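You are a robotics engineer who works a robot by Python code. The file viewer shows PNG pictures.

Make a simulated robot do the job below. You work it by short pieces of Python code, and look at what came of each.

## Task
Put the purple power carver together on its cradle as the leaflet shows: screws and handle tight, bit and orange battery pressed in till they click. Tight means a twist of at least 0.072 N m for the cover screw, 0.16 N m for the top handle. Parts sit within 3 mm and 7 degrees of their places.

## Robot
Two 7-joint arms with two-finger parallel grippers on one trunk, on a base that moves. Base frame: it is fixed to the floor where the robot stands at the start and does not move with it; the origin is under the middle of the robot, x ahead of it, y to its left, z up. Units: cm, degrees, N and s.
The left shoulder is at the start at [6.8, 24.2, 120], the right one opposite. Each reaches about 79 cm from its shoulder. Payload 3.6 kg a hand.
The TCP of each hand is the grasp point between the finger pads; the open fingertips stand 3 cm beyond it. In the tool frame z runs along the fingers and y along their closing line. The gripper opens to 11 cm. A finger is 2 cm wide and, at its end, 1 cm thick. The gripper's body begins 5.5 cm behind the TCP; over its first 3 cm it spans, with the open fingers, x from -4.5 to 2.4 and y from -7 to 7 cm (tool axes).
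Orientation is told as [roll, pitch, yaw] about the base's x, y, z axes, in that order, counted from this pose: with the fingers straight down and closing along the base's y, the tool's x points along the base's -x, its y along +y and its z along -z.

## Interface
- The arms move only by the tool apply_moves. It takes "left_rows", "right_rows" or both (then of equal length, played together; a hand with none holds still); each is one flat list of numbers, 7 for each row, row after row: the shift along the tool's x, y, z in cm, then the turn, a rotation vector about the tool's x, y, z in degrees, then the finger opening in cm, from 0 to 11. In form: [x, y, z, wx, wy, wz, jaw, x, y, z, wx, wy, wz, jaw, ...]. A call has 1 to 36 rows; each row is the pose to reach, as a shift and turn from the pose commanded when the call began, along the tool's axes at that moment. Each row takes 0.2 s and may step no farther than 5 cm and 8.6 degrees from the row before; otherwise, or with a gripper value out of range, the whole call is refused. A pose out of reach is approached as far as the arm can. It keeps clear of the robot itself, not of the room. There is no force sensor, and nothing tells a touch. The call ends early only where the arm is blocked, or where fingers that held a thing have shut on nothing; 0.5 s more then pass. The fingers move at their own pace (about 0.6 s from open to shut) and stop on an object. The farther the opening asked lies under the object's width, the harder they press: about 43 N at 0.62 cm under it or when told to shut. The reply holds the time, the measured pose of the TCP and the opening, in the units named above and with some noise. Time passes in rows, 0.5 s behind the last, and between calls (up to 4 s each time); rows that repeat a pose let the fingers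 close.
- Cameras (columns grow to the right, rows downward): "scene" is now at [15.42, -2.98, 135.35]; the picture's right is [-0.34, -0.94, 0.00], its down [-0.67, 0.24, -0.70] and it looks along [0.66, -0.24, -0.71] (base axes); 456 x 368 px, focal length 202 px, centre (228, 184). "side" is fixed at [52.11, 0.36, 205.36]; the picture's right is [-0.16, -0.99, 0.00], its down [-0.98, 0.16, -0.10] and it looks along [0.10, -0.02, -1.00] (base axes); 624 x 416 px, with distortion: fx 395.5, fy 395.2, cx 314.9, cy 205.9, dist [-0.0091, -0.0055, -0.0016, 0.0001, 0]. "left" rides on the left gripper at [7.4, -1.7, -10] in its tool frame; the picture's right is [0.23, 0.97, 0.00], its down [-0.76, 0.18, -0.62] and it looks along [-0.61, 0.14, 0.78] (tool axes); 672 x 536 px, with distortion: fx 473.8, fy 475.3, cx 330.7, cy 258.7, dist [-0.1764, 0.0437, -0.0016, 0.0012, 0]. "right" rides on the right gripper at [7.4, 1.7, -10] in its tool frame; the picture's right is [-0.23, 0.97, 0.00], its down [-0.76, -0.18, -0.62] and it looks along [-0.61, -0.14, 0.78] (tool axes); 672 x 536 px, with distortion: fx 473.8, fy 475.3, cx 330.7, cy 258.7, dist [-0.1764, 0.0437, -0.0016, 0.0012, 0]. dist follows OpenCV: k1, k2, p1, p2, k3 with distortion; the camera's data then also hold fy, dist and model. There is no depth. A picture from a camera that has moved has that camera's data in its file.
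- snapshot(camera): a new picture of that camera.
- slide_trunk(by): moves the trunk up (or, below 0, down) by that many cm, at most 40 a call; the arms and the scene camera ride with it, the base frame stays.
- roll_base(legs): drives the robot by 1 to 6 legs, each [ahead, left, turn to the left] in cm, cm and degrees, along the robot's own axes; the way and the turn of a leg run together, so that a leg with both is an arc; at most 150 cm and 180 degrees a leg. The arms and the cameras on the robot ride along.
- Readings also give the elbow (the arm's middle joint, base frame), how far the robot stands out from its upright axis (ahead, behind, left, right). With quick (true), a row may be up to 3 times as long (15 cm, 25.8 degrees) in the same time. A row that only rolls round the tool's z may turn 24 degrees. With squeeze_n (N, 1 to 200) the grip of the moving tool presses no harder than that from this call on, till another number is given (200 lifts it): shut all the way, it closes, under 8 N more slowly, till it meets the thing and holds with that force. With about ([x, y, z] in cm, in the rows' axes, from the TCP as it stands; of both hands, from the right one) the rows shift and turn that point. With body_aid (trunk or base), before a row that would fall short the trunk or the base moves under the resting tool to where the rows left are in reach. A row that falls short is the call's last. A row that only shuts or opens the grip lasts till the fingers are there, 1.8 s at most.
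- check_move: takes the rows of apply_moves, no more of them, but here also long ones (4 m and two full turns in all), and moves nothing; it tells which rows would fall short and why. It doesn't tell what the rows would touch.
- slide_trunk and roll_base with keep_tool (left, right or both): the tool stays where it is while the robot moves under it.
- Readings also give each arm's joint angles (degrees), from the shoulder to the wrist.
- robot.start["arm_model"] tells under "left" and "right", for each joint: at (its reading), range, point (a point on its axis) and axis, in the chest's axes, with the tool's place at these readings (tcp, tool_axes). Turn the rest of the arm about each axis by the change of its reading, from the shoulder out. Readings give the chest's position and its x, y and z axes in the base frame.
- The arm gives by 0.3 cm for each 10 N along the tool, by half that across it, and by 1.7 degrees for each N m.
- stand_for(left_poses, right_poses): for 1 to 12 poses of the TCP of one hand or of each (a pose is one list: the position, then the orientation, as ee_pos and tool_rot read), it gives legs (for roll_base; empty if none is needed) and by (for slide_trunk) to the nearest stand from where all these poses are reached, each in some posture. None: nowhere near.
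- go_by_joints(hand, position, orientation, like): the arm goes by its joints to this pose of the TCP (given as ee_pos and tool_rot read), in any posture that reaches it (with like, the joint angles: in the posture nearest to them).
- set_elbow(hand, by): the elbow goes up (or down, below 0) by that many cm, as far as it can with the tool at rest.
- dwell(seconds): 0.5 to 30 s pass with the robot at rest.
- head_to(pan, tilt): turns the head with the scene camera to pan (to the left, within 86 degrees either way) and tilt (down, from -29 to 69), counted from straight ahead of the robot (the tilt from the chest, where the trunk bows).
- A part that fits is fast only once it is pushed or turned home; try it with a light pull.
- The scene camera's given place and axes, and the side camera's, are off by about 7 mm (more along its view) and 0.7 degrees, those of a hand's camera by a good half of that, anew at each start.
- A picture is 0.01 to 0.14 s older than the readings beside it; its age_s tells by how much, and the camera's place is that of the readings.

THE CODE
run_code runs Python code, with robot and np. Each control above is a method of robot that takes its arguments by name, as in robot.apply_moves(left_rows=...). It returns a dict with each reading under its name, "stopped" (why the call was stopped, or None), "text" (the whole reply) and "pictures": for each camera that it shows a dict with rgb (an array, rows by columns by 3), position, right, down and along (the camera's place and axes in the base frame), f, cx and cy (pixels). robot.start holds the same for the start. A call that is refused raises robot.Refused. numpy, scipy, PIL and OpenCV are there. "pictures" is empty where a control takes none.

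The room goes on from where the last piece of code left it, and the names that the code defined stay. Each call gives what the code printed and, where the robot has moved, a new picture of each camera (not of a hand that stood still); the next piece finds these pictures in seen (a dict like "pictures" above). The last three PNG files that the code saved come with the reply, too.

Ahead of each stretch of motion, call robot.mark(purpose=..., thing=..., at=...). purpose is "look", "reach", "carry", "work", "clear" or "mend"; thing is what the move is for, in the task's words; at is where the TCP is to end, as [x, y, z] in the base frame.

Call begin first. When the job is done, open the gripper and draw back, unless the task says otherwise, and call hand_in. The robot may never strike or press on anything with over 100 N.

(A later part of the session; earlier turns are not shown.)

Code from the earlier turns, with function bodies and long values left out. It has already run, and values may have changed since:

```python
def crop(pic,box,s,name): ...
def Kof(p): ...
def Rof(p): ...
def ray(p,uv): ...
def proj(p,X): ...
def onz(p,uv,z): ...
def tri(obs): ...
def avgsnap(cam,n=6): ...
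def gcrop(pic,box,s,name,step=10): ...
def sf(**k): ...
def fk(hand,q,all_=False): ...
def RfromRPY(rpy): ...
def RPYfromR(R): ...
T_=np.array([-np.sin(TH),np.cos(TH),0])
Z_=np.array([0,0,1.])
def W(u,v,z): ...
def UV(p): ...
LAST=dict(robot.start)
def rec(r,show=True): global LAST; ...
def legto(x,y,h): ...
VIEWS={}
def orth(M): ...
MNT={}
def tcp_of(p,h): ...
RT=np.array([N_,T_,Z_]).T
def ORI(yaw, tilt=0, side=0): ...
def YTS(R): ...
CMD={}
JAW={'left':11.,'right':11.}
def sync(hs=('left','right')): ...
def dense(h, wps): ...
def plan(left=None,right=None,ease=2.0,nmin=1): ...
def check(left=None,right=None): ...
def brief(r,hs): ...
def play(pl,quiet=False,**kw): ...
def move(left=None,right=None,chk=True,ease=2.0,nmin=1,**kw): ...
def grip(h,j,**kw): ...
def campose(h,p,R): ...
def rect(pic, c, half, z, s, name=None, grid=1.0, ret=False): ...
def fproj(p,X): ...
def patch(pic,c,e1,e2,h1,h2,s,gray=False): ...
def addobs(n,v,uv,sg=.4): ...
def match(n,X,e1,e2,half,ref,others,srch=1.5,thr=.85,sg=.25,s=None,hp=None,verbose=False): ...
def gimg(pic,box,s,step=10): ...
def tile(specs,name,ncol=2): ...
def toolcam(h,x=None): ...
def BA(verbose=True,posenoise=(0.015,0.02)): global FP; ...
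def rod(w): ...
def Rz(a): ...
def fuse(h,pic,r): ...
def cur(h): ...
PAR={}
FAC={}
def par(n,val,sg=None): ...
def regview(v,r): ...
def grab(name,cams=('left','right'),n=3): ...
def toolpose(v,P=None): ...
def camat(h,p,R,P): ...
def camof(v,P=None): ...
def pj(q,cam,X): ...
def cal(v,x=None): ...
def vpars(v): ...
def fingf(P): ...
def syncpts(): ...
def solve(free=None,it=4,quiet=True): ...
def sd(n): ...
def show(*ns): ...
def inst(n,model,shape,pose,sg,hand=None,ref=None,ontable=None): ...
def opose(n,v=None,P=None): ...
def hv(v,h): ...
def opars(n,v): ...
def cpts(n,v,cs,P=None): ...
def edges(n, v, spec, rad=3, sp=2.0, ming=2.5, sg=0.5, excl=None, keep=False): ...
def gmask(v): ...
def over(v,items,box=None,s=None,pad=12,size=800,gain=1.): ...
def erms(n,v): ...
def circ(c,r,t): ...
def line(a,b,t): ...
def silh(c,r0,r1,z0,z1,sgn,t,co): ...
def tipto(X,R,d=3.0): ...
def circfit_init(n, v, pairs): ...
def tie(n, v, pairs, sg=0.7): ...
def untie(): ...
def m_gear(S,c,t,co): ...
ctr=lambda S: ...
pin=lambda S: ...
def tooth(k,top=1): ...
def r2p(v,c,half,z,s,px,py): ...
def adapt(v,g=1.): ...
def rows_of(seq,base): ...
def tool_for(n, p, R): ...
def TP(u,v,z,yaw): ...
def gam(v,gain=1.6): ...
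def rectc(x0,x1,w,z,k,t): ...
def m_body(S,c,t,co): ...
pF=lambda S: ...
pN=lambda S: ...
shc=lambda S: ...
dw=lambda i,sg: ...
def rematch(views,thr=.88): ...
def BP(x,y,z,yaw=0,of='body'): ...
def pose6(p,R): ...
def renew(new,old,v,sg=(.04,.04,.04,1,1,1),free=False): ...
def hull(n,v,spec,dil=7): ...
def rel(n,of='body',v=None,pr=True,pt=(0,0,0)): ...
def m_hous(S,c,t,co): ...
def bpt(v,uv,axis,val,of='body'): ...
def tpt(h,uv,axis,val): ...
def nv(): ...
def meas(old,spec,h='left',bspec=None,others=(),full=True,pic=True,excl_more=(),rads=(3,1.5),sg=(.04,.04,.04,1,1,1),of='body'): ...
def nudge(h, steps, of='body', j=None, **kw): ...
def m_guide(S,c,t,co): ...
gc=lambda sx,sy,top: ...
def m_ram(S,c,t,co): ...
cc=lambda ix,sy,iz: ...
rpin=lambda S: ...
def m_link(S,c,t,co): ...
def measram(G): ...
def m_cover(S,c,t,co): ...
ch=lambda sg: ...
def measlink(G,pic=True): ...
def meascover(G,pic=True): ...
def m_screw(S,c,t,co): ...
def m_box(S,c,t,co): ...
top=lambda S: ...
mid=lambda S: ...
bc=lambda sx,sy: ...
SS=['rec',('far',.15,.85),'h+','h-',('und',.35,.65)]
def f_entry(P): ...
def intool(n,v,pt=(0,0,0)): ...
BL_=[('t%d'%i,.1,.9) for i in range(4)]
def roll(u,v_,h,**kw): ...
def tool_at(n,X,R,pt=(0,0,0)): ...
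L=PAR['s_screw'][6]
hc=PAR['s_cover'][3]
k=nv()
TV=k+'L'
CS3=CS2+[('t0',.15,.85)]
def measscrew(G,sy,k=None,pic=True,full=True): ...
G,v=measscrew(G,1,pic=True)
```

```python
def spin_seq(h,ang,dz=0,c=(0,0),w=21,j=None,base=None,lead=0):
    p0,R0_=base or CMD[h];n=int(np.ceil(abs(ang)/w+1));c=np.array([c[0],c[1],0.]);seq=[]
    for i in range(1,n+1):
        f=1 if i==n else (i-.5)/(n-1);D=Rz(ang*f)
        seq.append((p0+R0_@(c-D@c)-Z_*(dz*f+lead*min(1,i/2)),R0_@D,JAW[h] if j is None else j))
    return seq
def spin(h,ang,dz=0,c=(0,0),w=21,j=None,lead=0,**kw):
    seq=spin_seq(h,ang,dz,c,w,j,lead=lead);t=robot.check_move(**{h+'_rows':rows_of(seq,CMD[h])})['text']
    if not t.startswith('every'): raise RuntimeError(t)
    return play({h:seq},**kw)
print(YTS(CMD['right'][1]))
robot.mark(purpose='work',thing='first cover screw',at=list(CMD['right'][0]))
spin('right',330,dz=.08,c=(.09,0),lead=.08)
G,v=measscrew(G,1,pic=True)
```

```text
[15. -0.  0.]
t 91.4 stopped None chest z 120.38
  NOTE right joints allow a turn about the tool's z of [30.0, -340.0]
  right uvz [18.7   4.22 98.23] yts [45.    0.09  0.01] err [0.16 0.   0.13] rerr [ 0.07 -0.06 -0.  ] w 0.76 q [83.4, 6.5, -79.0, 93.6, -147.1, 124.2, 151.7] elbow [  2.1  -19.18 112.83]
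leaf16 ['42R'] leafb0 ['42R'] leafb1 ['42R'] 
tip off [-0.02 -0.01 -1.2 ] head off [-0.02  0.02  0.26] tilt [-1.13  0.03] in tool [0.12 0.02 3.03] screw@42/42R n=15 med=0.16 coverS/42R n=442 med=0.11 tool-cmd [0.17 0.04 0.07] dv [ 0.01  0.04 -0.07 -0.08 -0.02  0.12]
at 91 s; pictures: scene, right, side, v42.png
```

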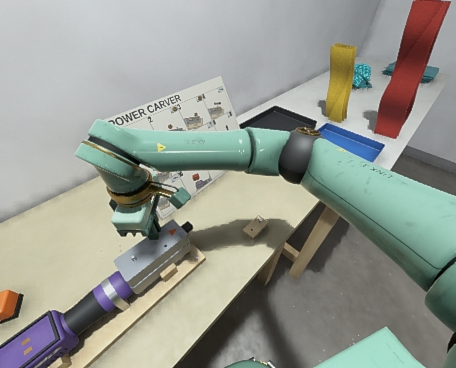

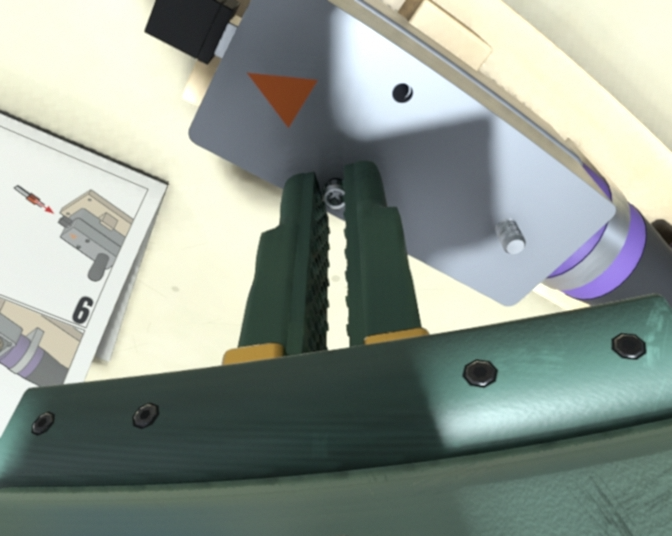

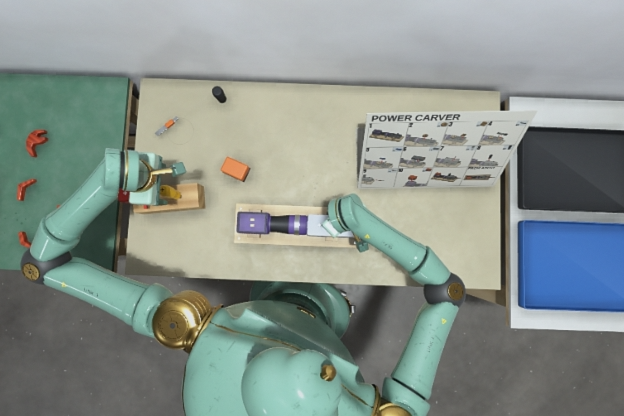

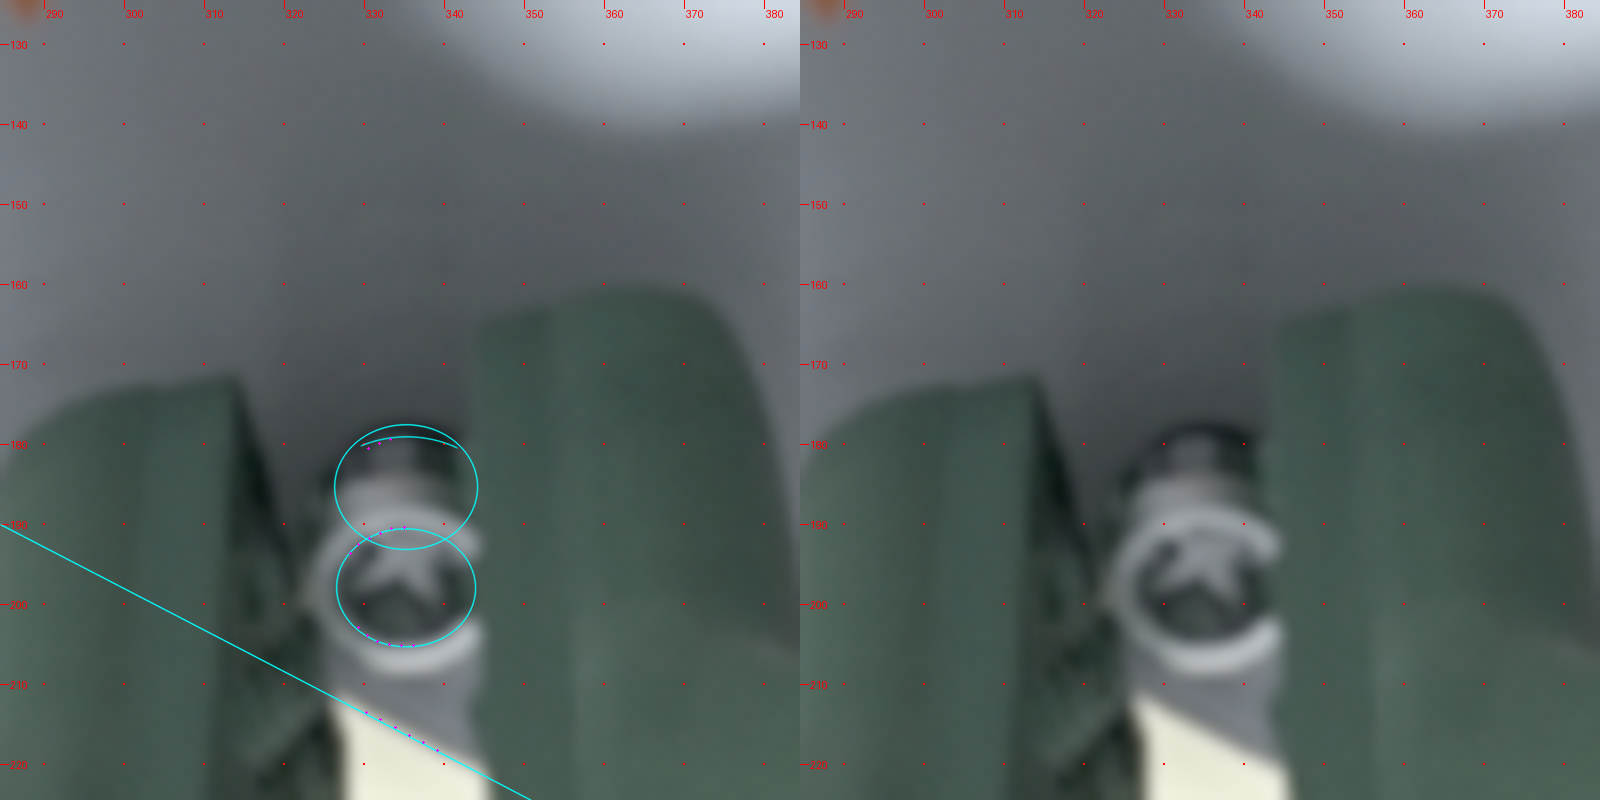

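```python
tile([(gam(TV,1.5),(255,190,375,380),6),(gam(TV,1.3),(270,65,370,215),7)],'w6.png')
tile([(gam('0L',1.4),(400,300,660,420),4),(gam('0side',1.4),(112,178,192,215),13)],'w7.png',1)
```

```text
at 91 s; pictures: w6.png, w7.png
```

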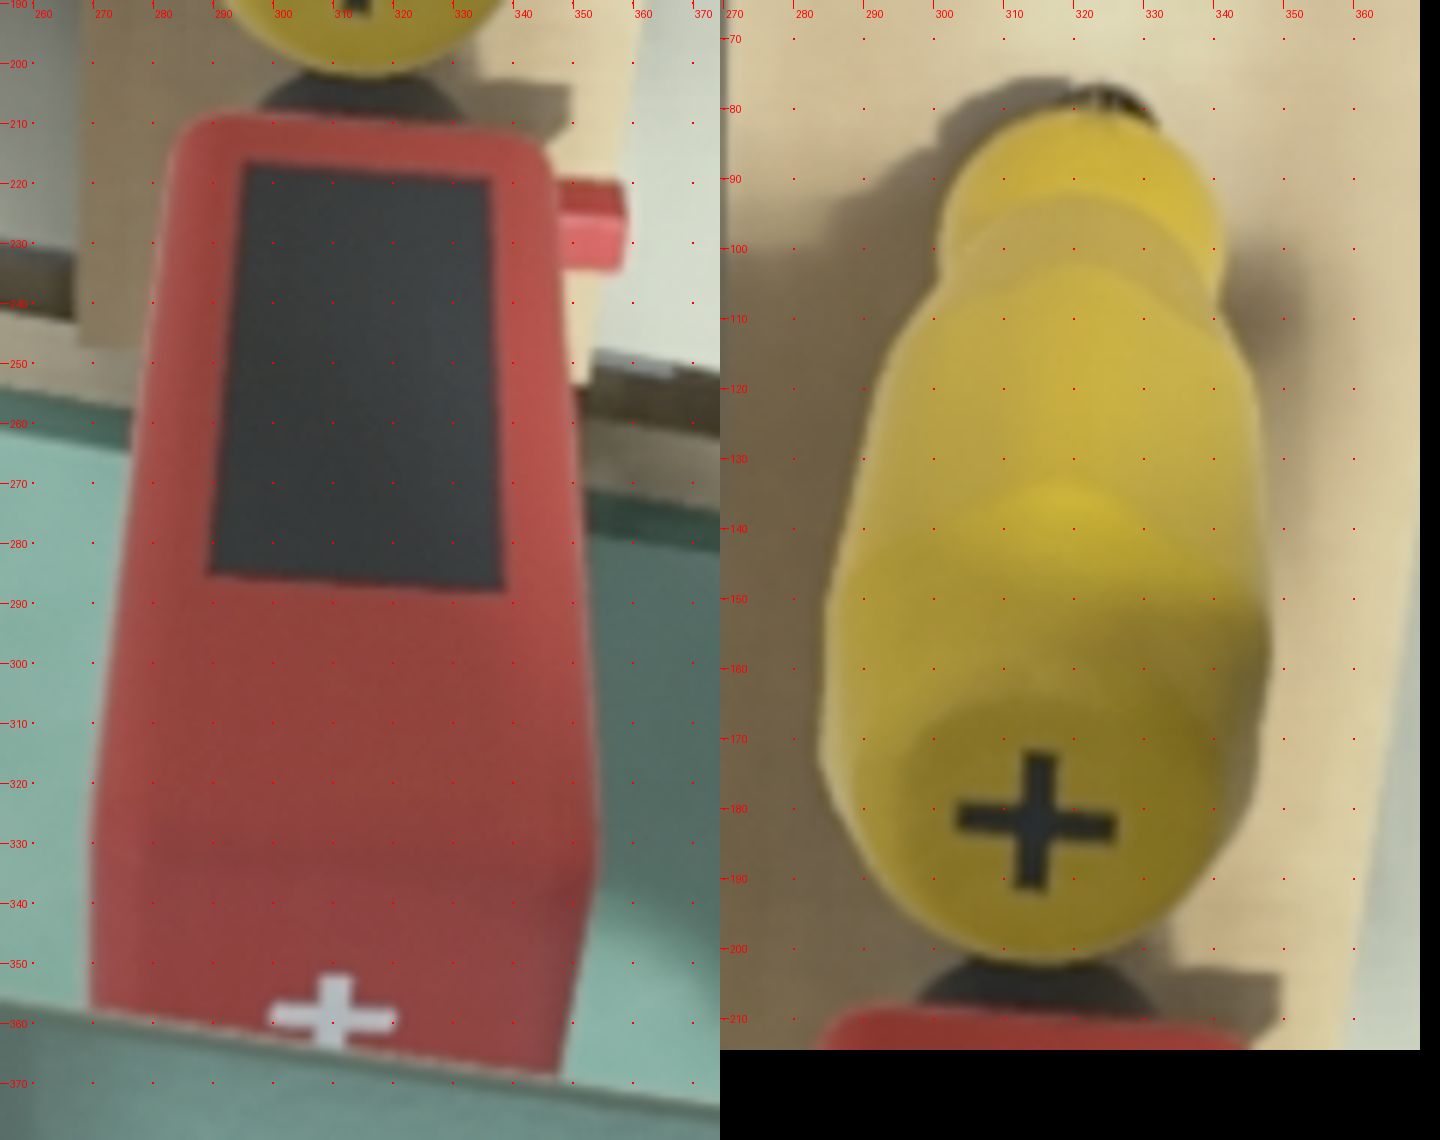

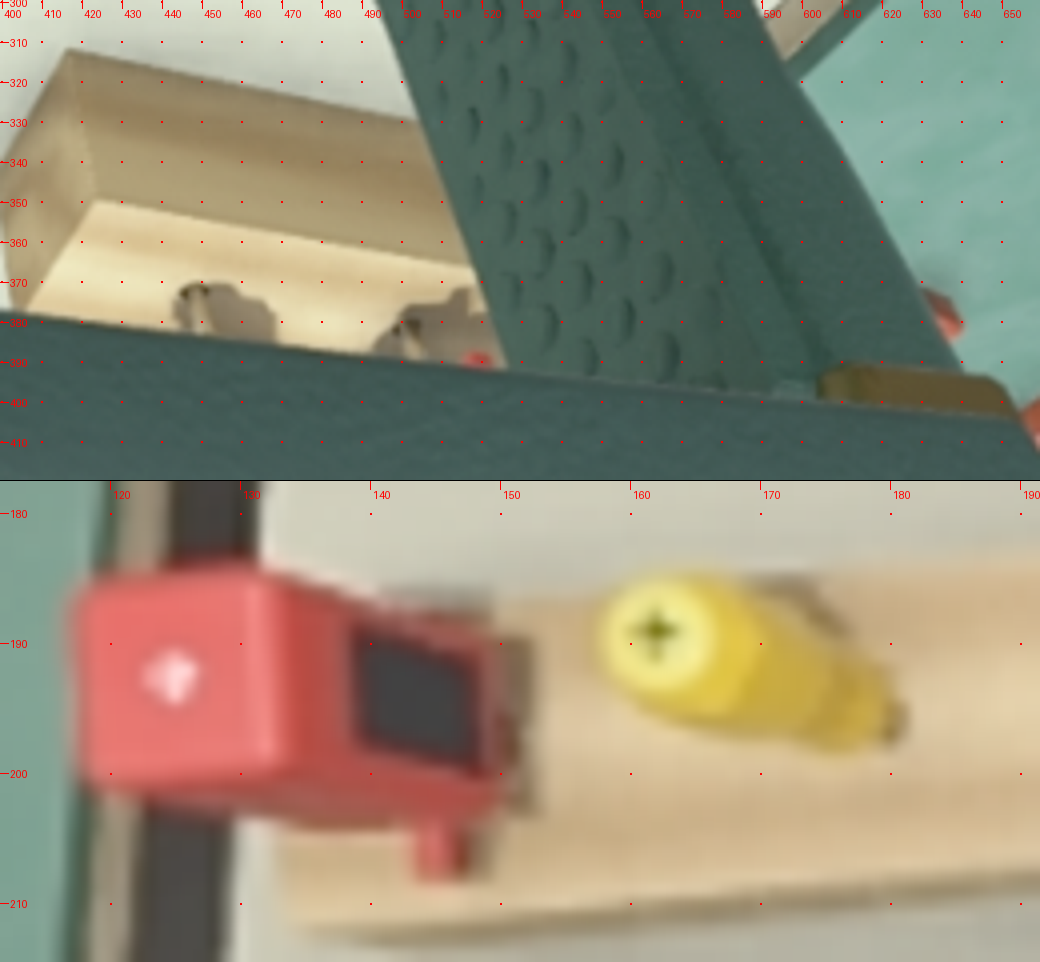

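```python
SCREW1=G
def addspin(seq,ang,i0,i1):
    n=i1-i0;out=[]
    for i,(p,R,j) in enumerate(seq):
        k=i+1-i0;f=0 if k<=0 else 1 if k>=n else (k-.5)/(n-1);out.append((p,R@Rz(ang*f),j))
    return out
def chkpl(pl):
    kw={}
    for h,seq in pl.items():
        st=int(np.ceil(len(seq)/36));kw[h+'_rows']=rows_of(seq[::-1][::st][::-1],CMD[h])
    t=robot.check_move(**kw)['text'];print('check',len(seq),t)
    if not t.startswith('every'): raise RuntimeError('not in reach')
    return pl
off=RT@np.array([.1,.0,0.])
ps=tipto(BP(0,0,-.03,of='screwB')[0],CMD['right'][1])-off;p0=CMD['right'][0]
JAW['right']=2.2
pl=plan(right=[dict(p=p0+3.5*Z_,v=2.5,b=2),dict(p=ps+13*Z_+2*T_,b=7),dict(p=ps+2*Z_,v=3.5,b=1),dict(p=ps,v=1.2)],nmin=18)
pl['right']=addspin(pl['right'],-295,1,len(pl['right'])-2);chkpl(pl)
robot.mark(purpose='clear',thing='first cover screw',at=list(p0+3*Z_))
grip('right',2.2,quiet=True)
robot.mark(purpose='reach',thing='second cover screw',at=list(ps))
play(pl)
k=nv();grab(k,('right',));v=k+'R'
for rad in(3,2,1.3):
    edges('block',v,BL_,rad=rad,sg=.8);edges('screwB',v,SS,rad=min(rad,2),sp=1.5);solve(['dv_'+v])
solve(it=2);print(intool('screwB',v),erms('screwB',v),erms('block',v),PAR['dv_'+v])
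```

```text
check 18 every row is in reach
Traceback (most recent call last):
  File "code78", line 23, in <module>
    play(pl)
    ~~~~^^^^
  File "code10", line 87, in play
    r=rec(robot.apply_moves(**args,**kw),False)
          ~~~~~~~~~~~~~~~~~^^^^^^^^^^^^^
Refused: row 2 steps farther than a row can; nothing moved
at 92 s; pictures: scene, right, side
```

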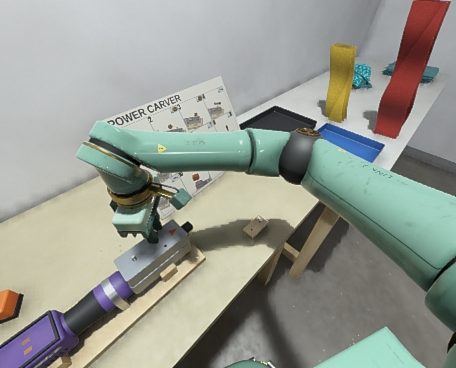

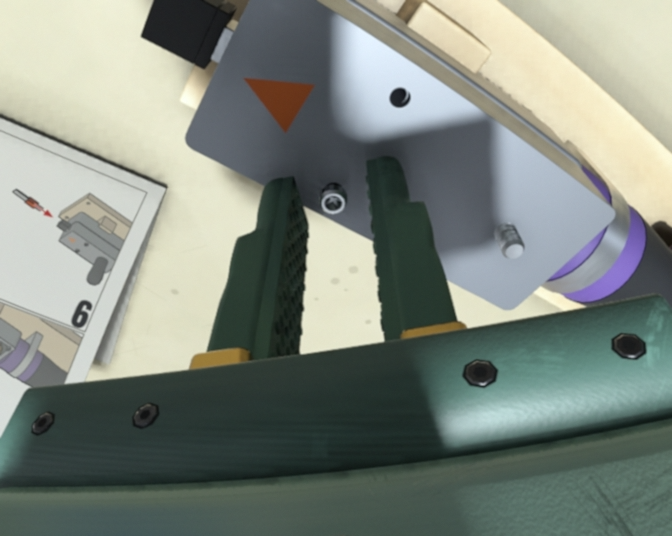

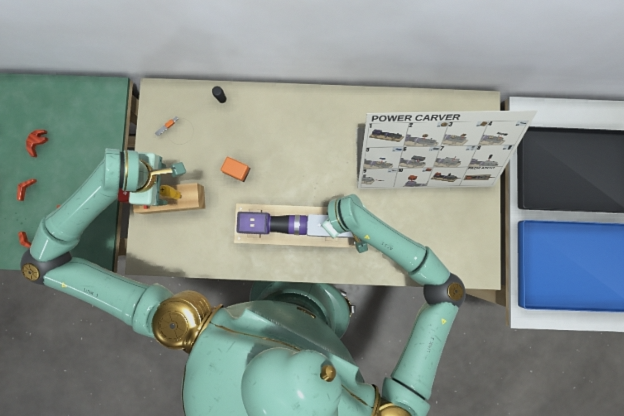

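```python
k=nv();grab(k,('right',));v=k+'R'
def screwin(name,sy,z):
    inst(name,m_screw,'s_screw',pose6(*BP(6,sy*1.85,hc+z)),[.3,.3,.3,1e-4,1e-4,1e-4])
    FAC[('on',name)]=(['o_'+name,'o_body'],lambda P:(lambda pb,Rb:(Rb.T@(opose(name,None,P)[0]-pb))[:2]-[6,sy*1.85])(*opose('body',None,P))/.01)
def screwh(name): return rel(name,'coverS',pr=False)[2]-PAR['s_cover'][3]
screwin('sF'+k,1,.22)
for rad in(3,2,1.3):
    edges('coverS',v,CS3,rad=rad,excl=hull('sF'+k,v,['rim','und','tip'],5));solve(['dv_'+v]);edges('sF'+k,v,['rec',('far',.15,.85)],rad=min(rad,2),sp=1.5);solve(['o_sF'+k])
print('first screw head above cover',screwh('sF'+k))
ps=tipto(BP(0,0,-.03,of='screwB')[0],ORI(0,0))-off
move(right=[dict(p=p0+3.5*Z_,R=ORI(-303,0),v=2.5,b=2),dict(p=ps+13*Z_+2*T_,R=ORI(-200,0),b=7,w=8.3),dict(p=ps+2*Z_,R=ORI(-160,0),v=3.5,b=1,w=8.3),dict(p=ps,v=1.2)])
k=nv();grab(k,('right',));v=k+'R'
for rad in(3,2,1.3):
    edges('block',v,BL_,rad=rad,sg=.8);edges('screwB',v,SS,rad=min(rad,2),sp=1.5);solve(['dv_'+v])
solve(it=2);print(intool('screwB',v),erms('screwB',v),erms('block',v),PAR['dv_'+v])
```

```text
first screw head above cover 0.23154214244478277
check 23 rows: every row is in reach
t 96.8 stopped None chest z 120.38
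  NOTE right joints allow a turn about the tool's z of [200.0, -170.0]
  right uvz [  7.88 -20.46  89.03] yts [-160.09    0.21    0.25] err [ 0.01 -0.16 -0.02] rerr [-0.31  0.11 -0.09] w 2.18 q [90.7, 51.4, -104.1, 112.3, -127.8, 88.0, -6.9] elbow [-15.18 -35.26 116.68]
[ 0.1  -0.19  3.05] screwB/44R n=63 med=0.44 block/44R n=169 med=0.13 [ 0.05 -0.02  0.11  0.03  0.01  0.02]
at 97 s; pictures: scene, right, side
```

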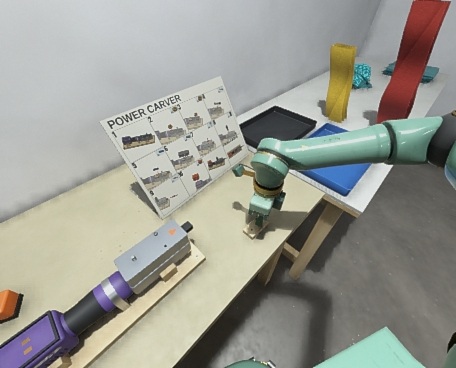

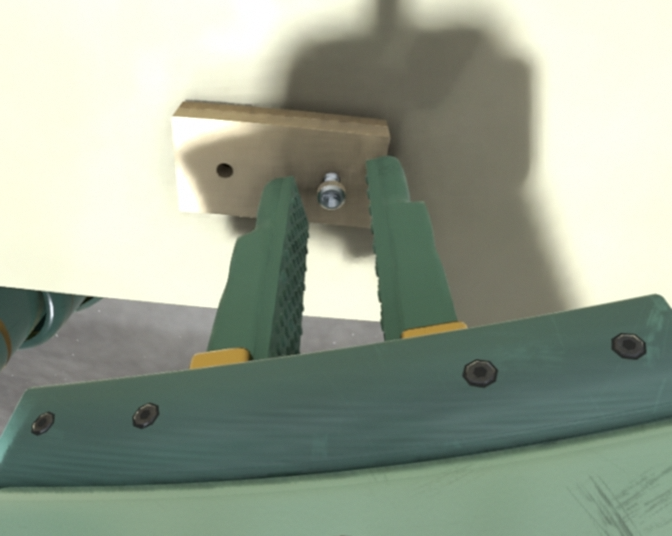

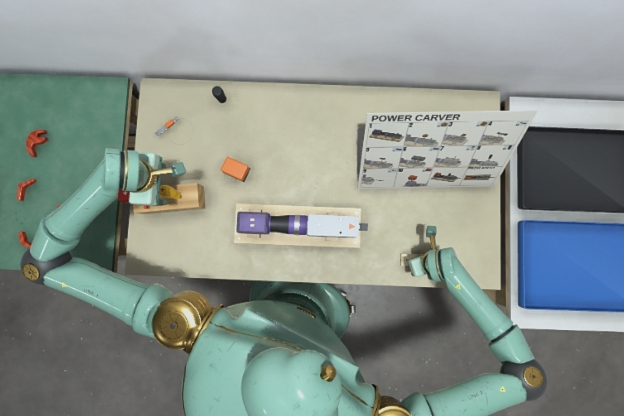

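```python
p0,R_=CMD['right'];d=R_@np.array([.08,-.16,.05])
play({'right':[(p0+d*.7,R_,2.2),(p0+d,R_,1.7)]},quiet=True)
grip('right',0,squeeze_n=20)
k=nv();grab(k,('right',));v0=k+'R';G='screw@'+k
SS2=[('rec',0,1),('und',.35,.65),('far',.15,.85)]
inst(G,m_screw,'s_screw',PAR['o_screwB'],[.07,.07,.02,1e-4,.5,.5],hand='right',ref=v0)
for rad in(3,2,1.3):
    edges('block',v0,BL_,rad=rad,sg=.8);solve(['dv_'+v0]);edges(G,v0,SS2,rad=min(rad,2.2),sp=1.5);solve(['o_'+G])
print('in tool',intool(G,v0),erms(G,v0))
assert .6<LAST['right_width']<.95 and np.abs(intool(G,v0)-[0,0,3.03]).max()<.2
Rs=ORI(15,0);ps=tool_at(G,BP(6,-1.85,hc+.55)[0],Rs,(0,0,-L))-RT@np.array([.12,0,-.05])
robot.mark(purpose='carry',thing='second cover screw',at=list(ps-1.7*Z_))
p0=CMD['right'][0]
move(right=[dict(p=p0+1.3*Z_,v=1.0,b=0),dict(p=p0+15*Z_+3*T_,R=ORI(-110,0),b=7,w=8.3),dict(p=ps+3*Z_,R=ORI(0,0),v=3.5,b=2,w=8.3),dict(p=ps+1*Z_,R=Rs,b=0,v=1.5),dict(p=ps,v=.9)])
SS2=[('rec',0,1),('und',.35,.65),('tip',.3,.7),('far',.15,.85)]
CS3=[c for c in CS3 if c!='h+']
G,v=measscrew(G,-1)
```

```text
t 98.5 stopped None chest z 120.38
  NOTE right joints allow a turn about the tool's z of [200.0, -180.0]
  right uvz [  7.91 -20.19  89.1 ] yts [-160.12    0.32    0.18] err [ 0.01 -0.07  0.11] rerr [-0.28  0.24 -0.12] w 0.8 q [90.6, 51.0, -104.1, 112.4, -127.9, 88.2, -6.5] elbow [-15.4  -35.12 116.85]
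in tool [-0.04 -0.04  3.01] screw@45/45R n=15 med=0.26
check 26 rows: every row is in reach
t 104.2 stopped None chest z 120.38
  NOTE right joints allow a turn about the tool's z of [350.0, -20.0]
  right uvz [14.89  4.18 99.96] yts [15.04 -0.05  0.22] err [ 0.09 -0.02 -0.03] rerr [0.2  0.1  0.04] w 0.8 q [110.9, 9.0, -105.8, 103.9, -105.6, 87.6, -153.5] elbow [  1.45 -20.67 126.56]
leaf19 ['46R'] leafb0 ['46R'] leafb1 ['46R'] leafb2 ['46R'] tab0 ['46R'] 
tip off [-0.06 -0.03  0.59] head off [-0.06 -0.    2.05] tilt [-0.97  0.04] in tool [ 0.01 -0.01  2.98] screw@46/46R n=35 med=0.13 coverS/46R n=361 med=0.23 tool-cmd [ 0.1  -0.   -0.08] dv [ 0.02  0.02 -0.05 -0.01 -0.06 -0.08]
at 104 s; pictures: scene, right, side, v46.png
```

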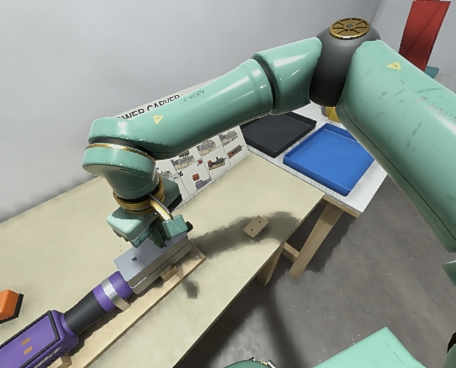

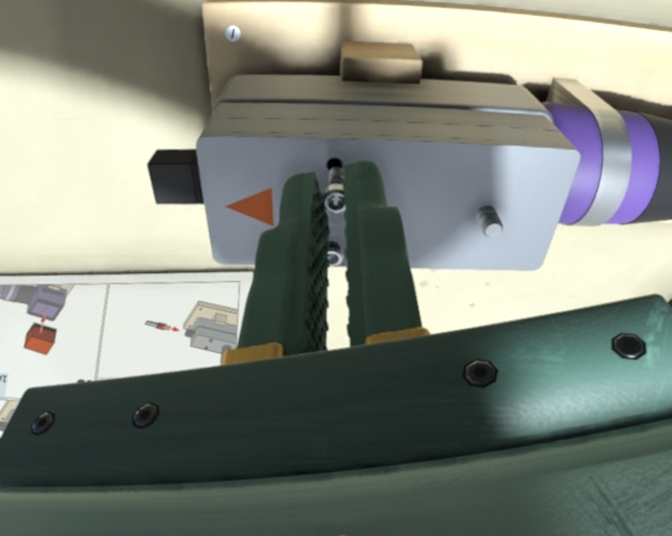

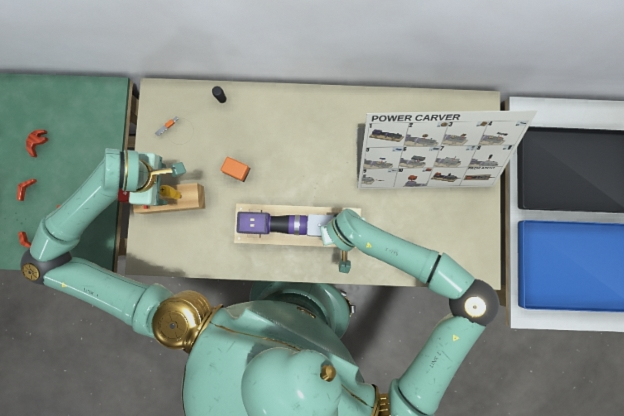

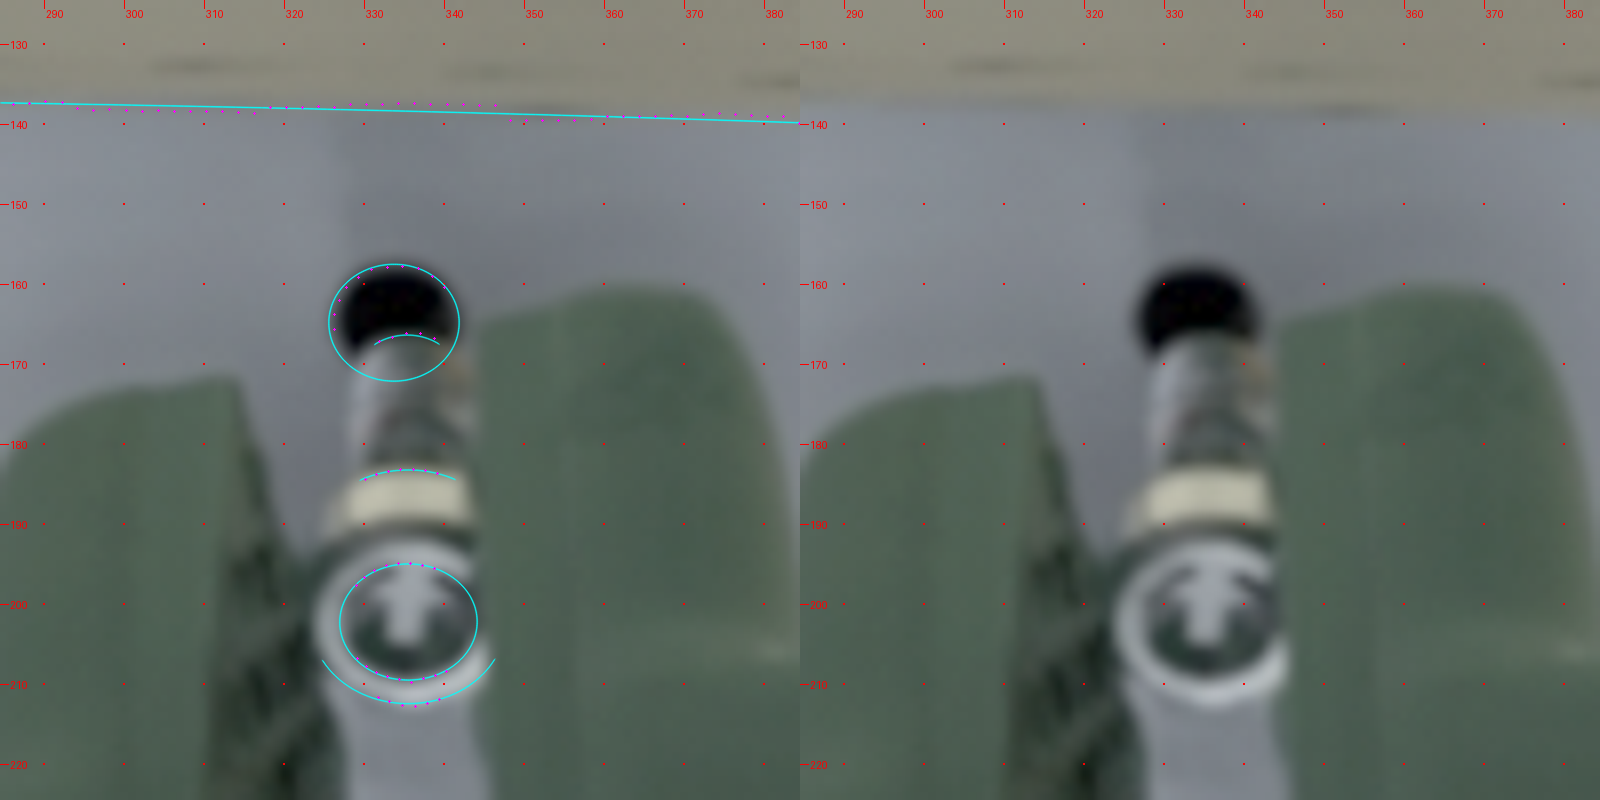

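```python
SS2=[('rec',0,1),('und',.35,.65),('far',.15,.85)]
nudge('right',[(.04,.005,-.25),(.04,.005,-.55),(.04,.005,-.85),(.04,.005,-1.05)])
G,v=measscrew(G,-1,pic=False)
```

```text
t 105.3 stopped None chest z 120.38
  NOTE right joints allow a turn about the tool's z of [350.0, -20.0]
  right uvz [14.85  4.16 98.94] yts [14.86 -0.    0.25] err [0.05 0.   0.  ] rerr [ 0.24  0.06 -0.14] w 0.8 q [109.9, 9.0, -106.6, 104.0, -106.4, 86.6, -152.7] elbow [  1.62 -20.65 125.82]
leaf19 ['47R'] leafb1 ['47R'] leafb2 ['47R'] tab0 ['47R'] 
tip off [-0.01 -0.09 -0.39] head off [ 0.   -0.06  1.07] tilt [-0.8   0.29] in tool [0.02 0.01 2.95] screw@47/47R n=27 med=0.08 coverS/47R n=347 med=0.24 tool-cmd [ 0.05 -0.03 -0.03] dv [ 0.   -0.03 -0.03 -0.03  0.02  0.03]
at 105 s; pictures: scene, right, side
```

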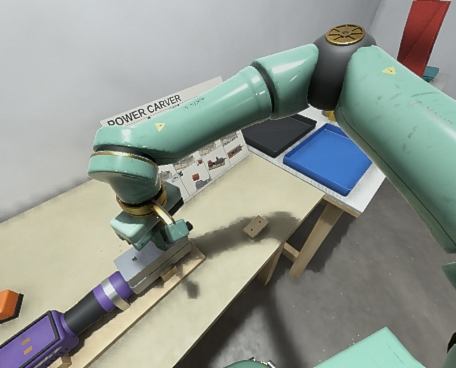

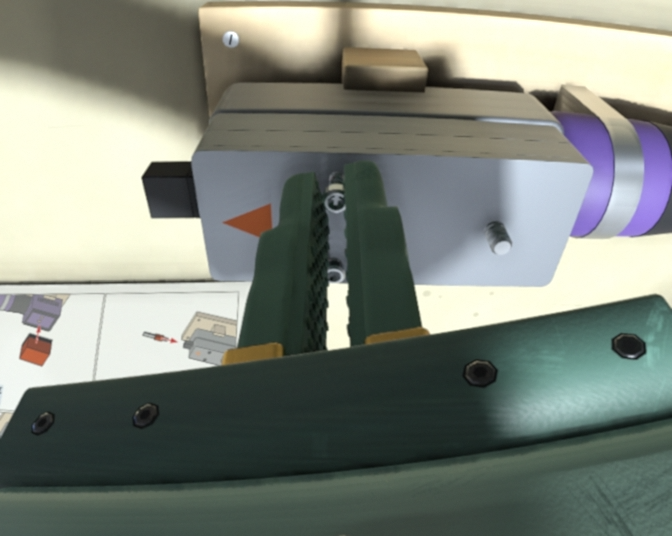

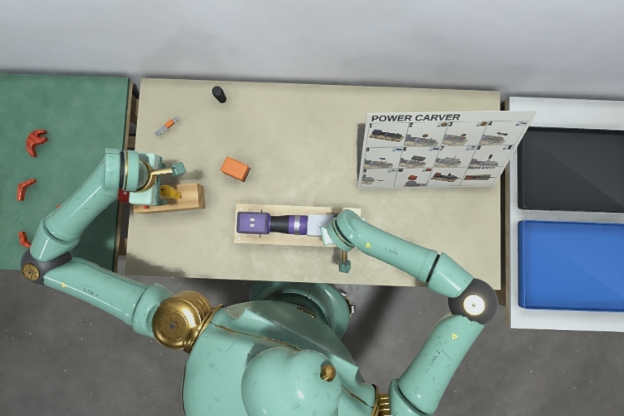

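```python
nudge('right',[(0,.04,-.2),(0,.04,-.55),(0,.04,-.8)],quiet=True)
G,v=measscrew(G,-1,pic=False,full=False)
hh_=rel(G,'coverS',pr=False)[2]-hc
if hh_<.42:
    robot.mark(purpose='work',thing='second cover screw',at=list(CMD['right'][0]))
    spin('right',315,dz=.07,c=(.01,0),lead=.1)
    G,v=measscrew(G,-1,pic=True)
```

```text
leaf19 ['48R'] leafb1 ['48R'] leafb2 ['48R'] 
tip off [-0.01 -0.03 -1.08] head off [-0.   -0.02  0.38] tilt [-0.55  0.15] in tool [0.06 0.01 2.89] screw@48/48R n=23 med=0.12 coverS/48R n=331 med=0.22 tool-cmd [ 0.09 -0.01  0.01] dv [ 0.05  0.03 -0.06  0.01  0.04 -0.06]
t 109.6 stopped None chest z 120.26
  NOTE right joints allow a turn about the tool's z of [40.0, -330.0]
  right uvz [14.92  4.08 98.14] yts [60.09  0.09 -0.1 ] err [ 0.08 -0.09  0.17] rerr [ 0.03 -0.13  0.09] w 0.8 q [82.2, 10.1, -79.2, 103.7, -147.8, 126.2, 141.7] elbow [  0.57 -20.82 112.16]
leafb0 ['49R'] tab4 ['49R'] tab5 ['49R'] 
tip off [ 0.11 -0.03 -1.08] head off [ 0.08 -0.01  0.38] tilt [-0.36 -0.91] in tool [0.12 0.01 2.81] screw@49/49R n=21 med=0.23 coverS/49R n=291 med=0.16 tool-cmd [ 0.11 -0.01  0.1 ] dv [ 0.04  0.07 -0.07 -0.04 -0.01  0.16]
at 110 s; pictures: scene, right, side, v49.png
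```

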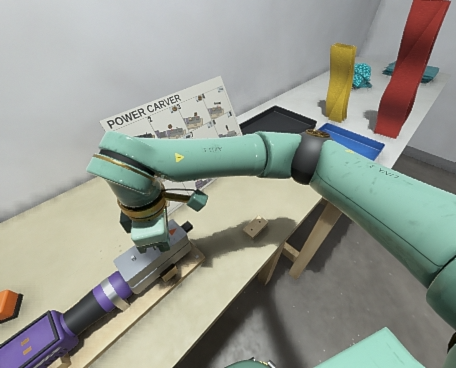

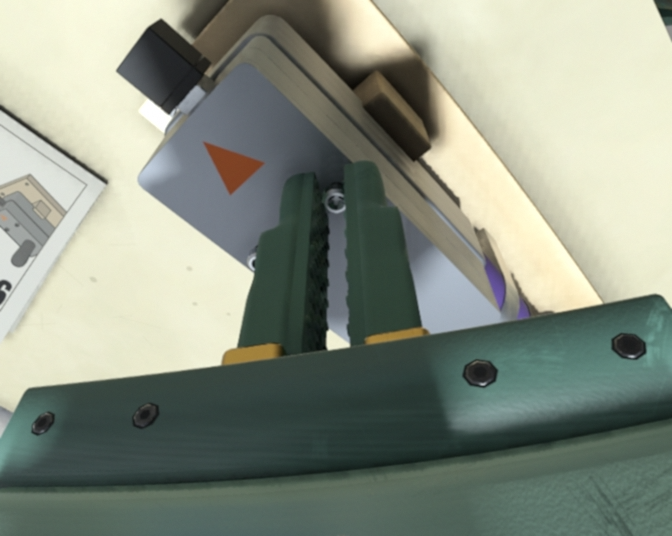

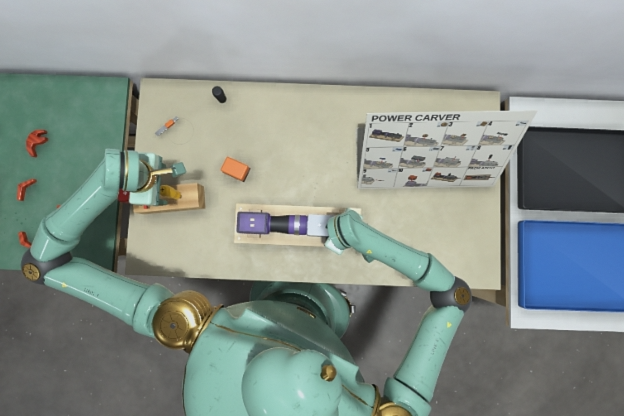

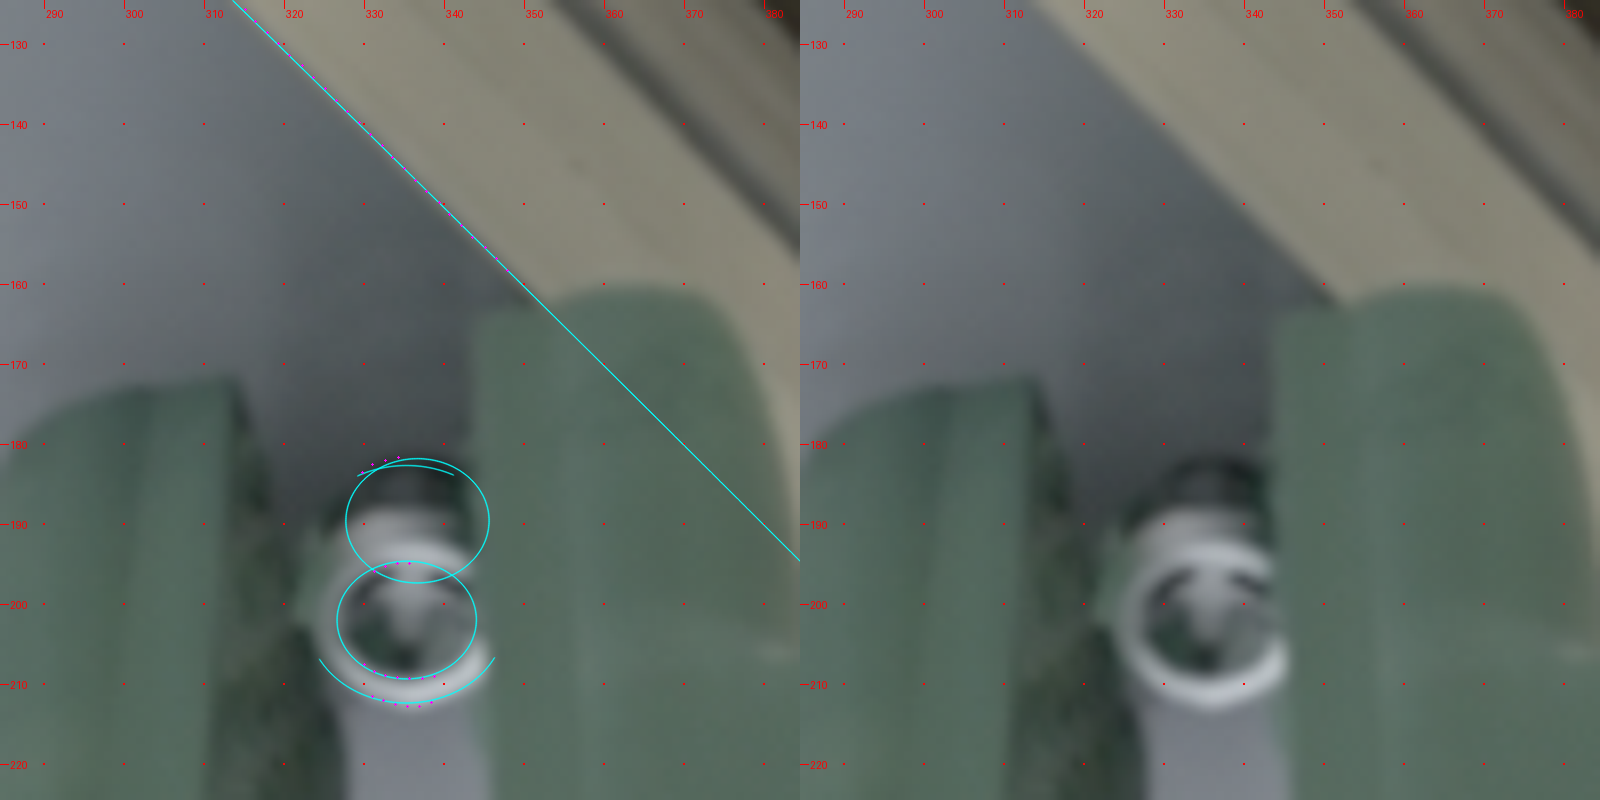

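```python
SCREW2=G
for n_,a,b in[('red',(310,359.3),(124.7,192.5)),('yellow',(314.5,182),(162,189))]:
    X,e=tri([(cal(TV),a),(cal('0side'),b)]);print(n_,UV(X),e)
for n_,a,b in[('pad top far',(289,285.3),(138.7,188.3)),('pad top near',(339,288.5),(138.8,197.5)),('pad bot far',(295,216.5),(147.3,190.3)),('pad bot near',(336.5,219.5),(148.7,200))]:
    X,e=tri([(cal(TV),a),(cal('0side'),b)]);print(n_,UV(X),e)
X,e=tri([(cal('0L'),(423.5,349.5)),(cal('0side'),(198.8,206.3)),(cal(TV),(388.5,6))]);print('rack corner',UV(X),e)
zr=X[2]
print('holes',UV(onz(cal('0L'),(447.5,373.3),zr)),UV(onz(cal('0L'),(501,382),zr)),UV(onz(cal(TV),(323.5,84),zr)))
tile([rect(cal(TV),(24,55),(6,10),zr,60),rect(cal(TV),(23.5,61),(4,4),102.3,90),('0L',(432,362,532,395),12)],'w8.png',1)
```

```text
red [ 22.09  59.18 106.77] [0.02, 0.02]
yellow [ 23.68  50.84 104.33] [0.01, 0.01]
pad top far [ 23.66  57.01 104.05] [0.05, 0.05]
pad top near [ 21.21  56.75 104.01] [0.03, 0.03]
pad bot far [23.84 57.52 97.31] [0.17, 0.17]
pad bot near [21.25 56.85 97.66] [0.05, 0.05]
rack corner [20.68 45.18 90.99] [0.06, 0.12, 0.07]
holes [23.65 51.   90.99] [22.42 59.46 90.99] [23.42 50.94 90.99]
at 110 s; pictures: none, as the robot has not moved
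```

View /workdir/runs/start0/w8.png

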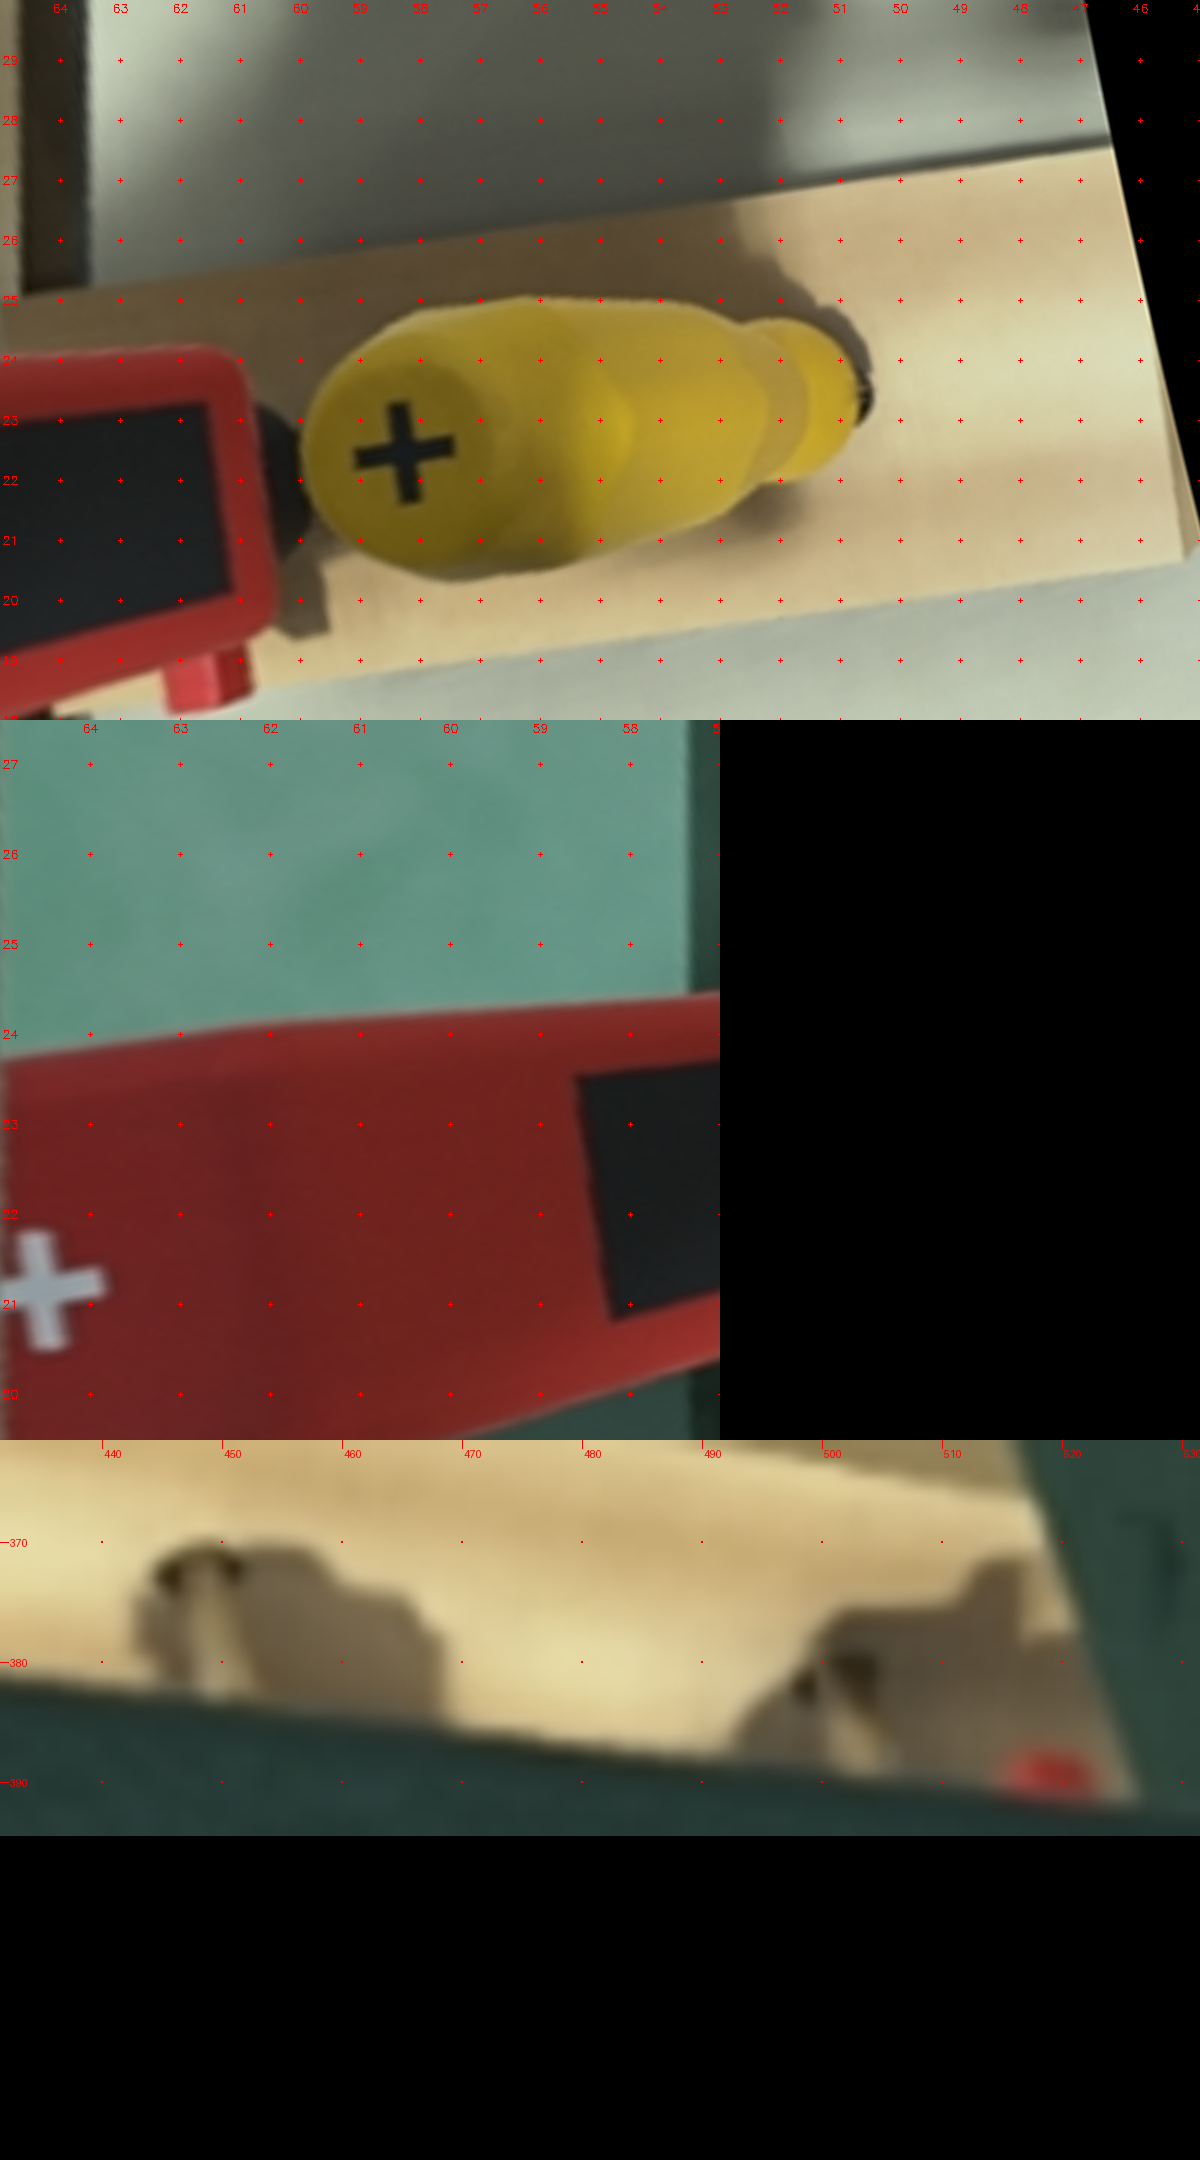

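```python
def lookpose(h,X,R,dist,uv=(340,200)):
    q=dict(VIEWS['0'+h[0].upper()]);o,Rc=camat(h,np.zeros(3),R,PAR);q['position']=o;q['right'],q['down'],q['along']=Rc;o,d=ray(q,uv);return X-d*dist-o
Ro=ORI(-265,30);po=lookpose('right',BP(6,0,4)[0],Ro,25,(340,150));print(UV(po),UV(po+Ro[:,2]*3),UV(po-Ro[:,2]*19),UV(po+Ro@MNT['right'][0]))
p0=CMD['right'][0]
Rw=[dict(p=p0+3*Z_-.3*T_,v=2,b=2,j=3.5),dict(p=po,R=Ro,j=11)]
Lw=[dict(p=W(29,53,113),R=ORI(140,0),b=4),dict(p=W(28.7,60,111.5),R=ORI(188,0))]
check(left=Lw,right=Rw)
check(left=Lw+[dict(p=W(22.2,59.2,103)),dict(p=W(22.2,59.2,112)),dict(p=W(28,50,116)),dict(p=W(18.7,4.2,116),R=ORI(170,0)),dict(p=W(15,4.2,113))])
```

```text
[ 17.15  -4.36 104.65] [ 17.02  -2.86 102.05] [ 17.98 -13.82 121.11] [ 16.42 -15.88 109.63]
check 16 rows: every row is in reach
check 34 rows: left hand would fall short: row 31, 32, 33, 34 (row 31: the arm would meet the other arm; short by 3.3 cm and 1.0 degrees; the last pose is in reach with the trunk moved by -10.0 cm; with body_aid the robot looks for a place from which the rows are in reach)
at 110 s; pictures: scene, side
```

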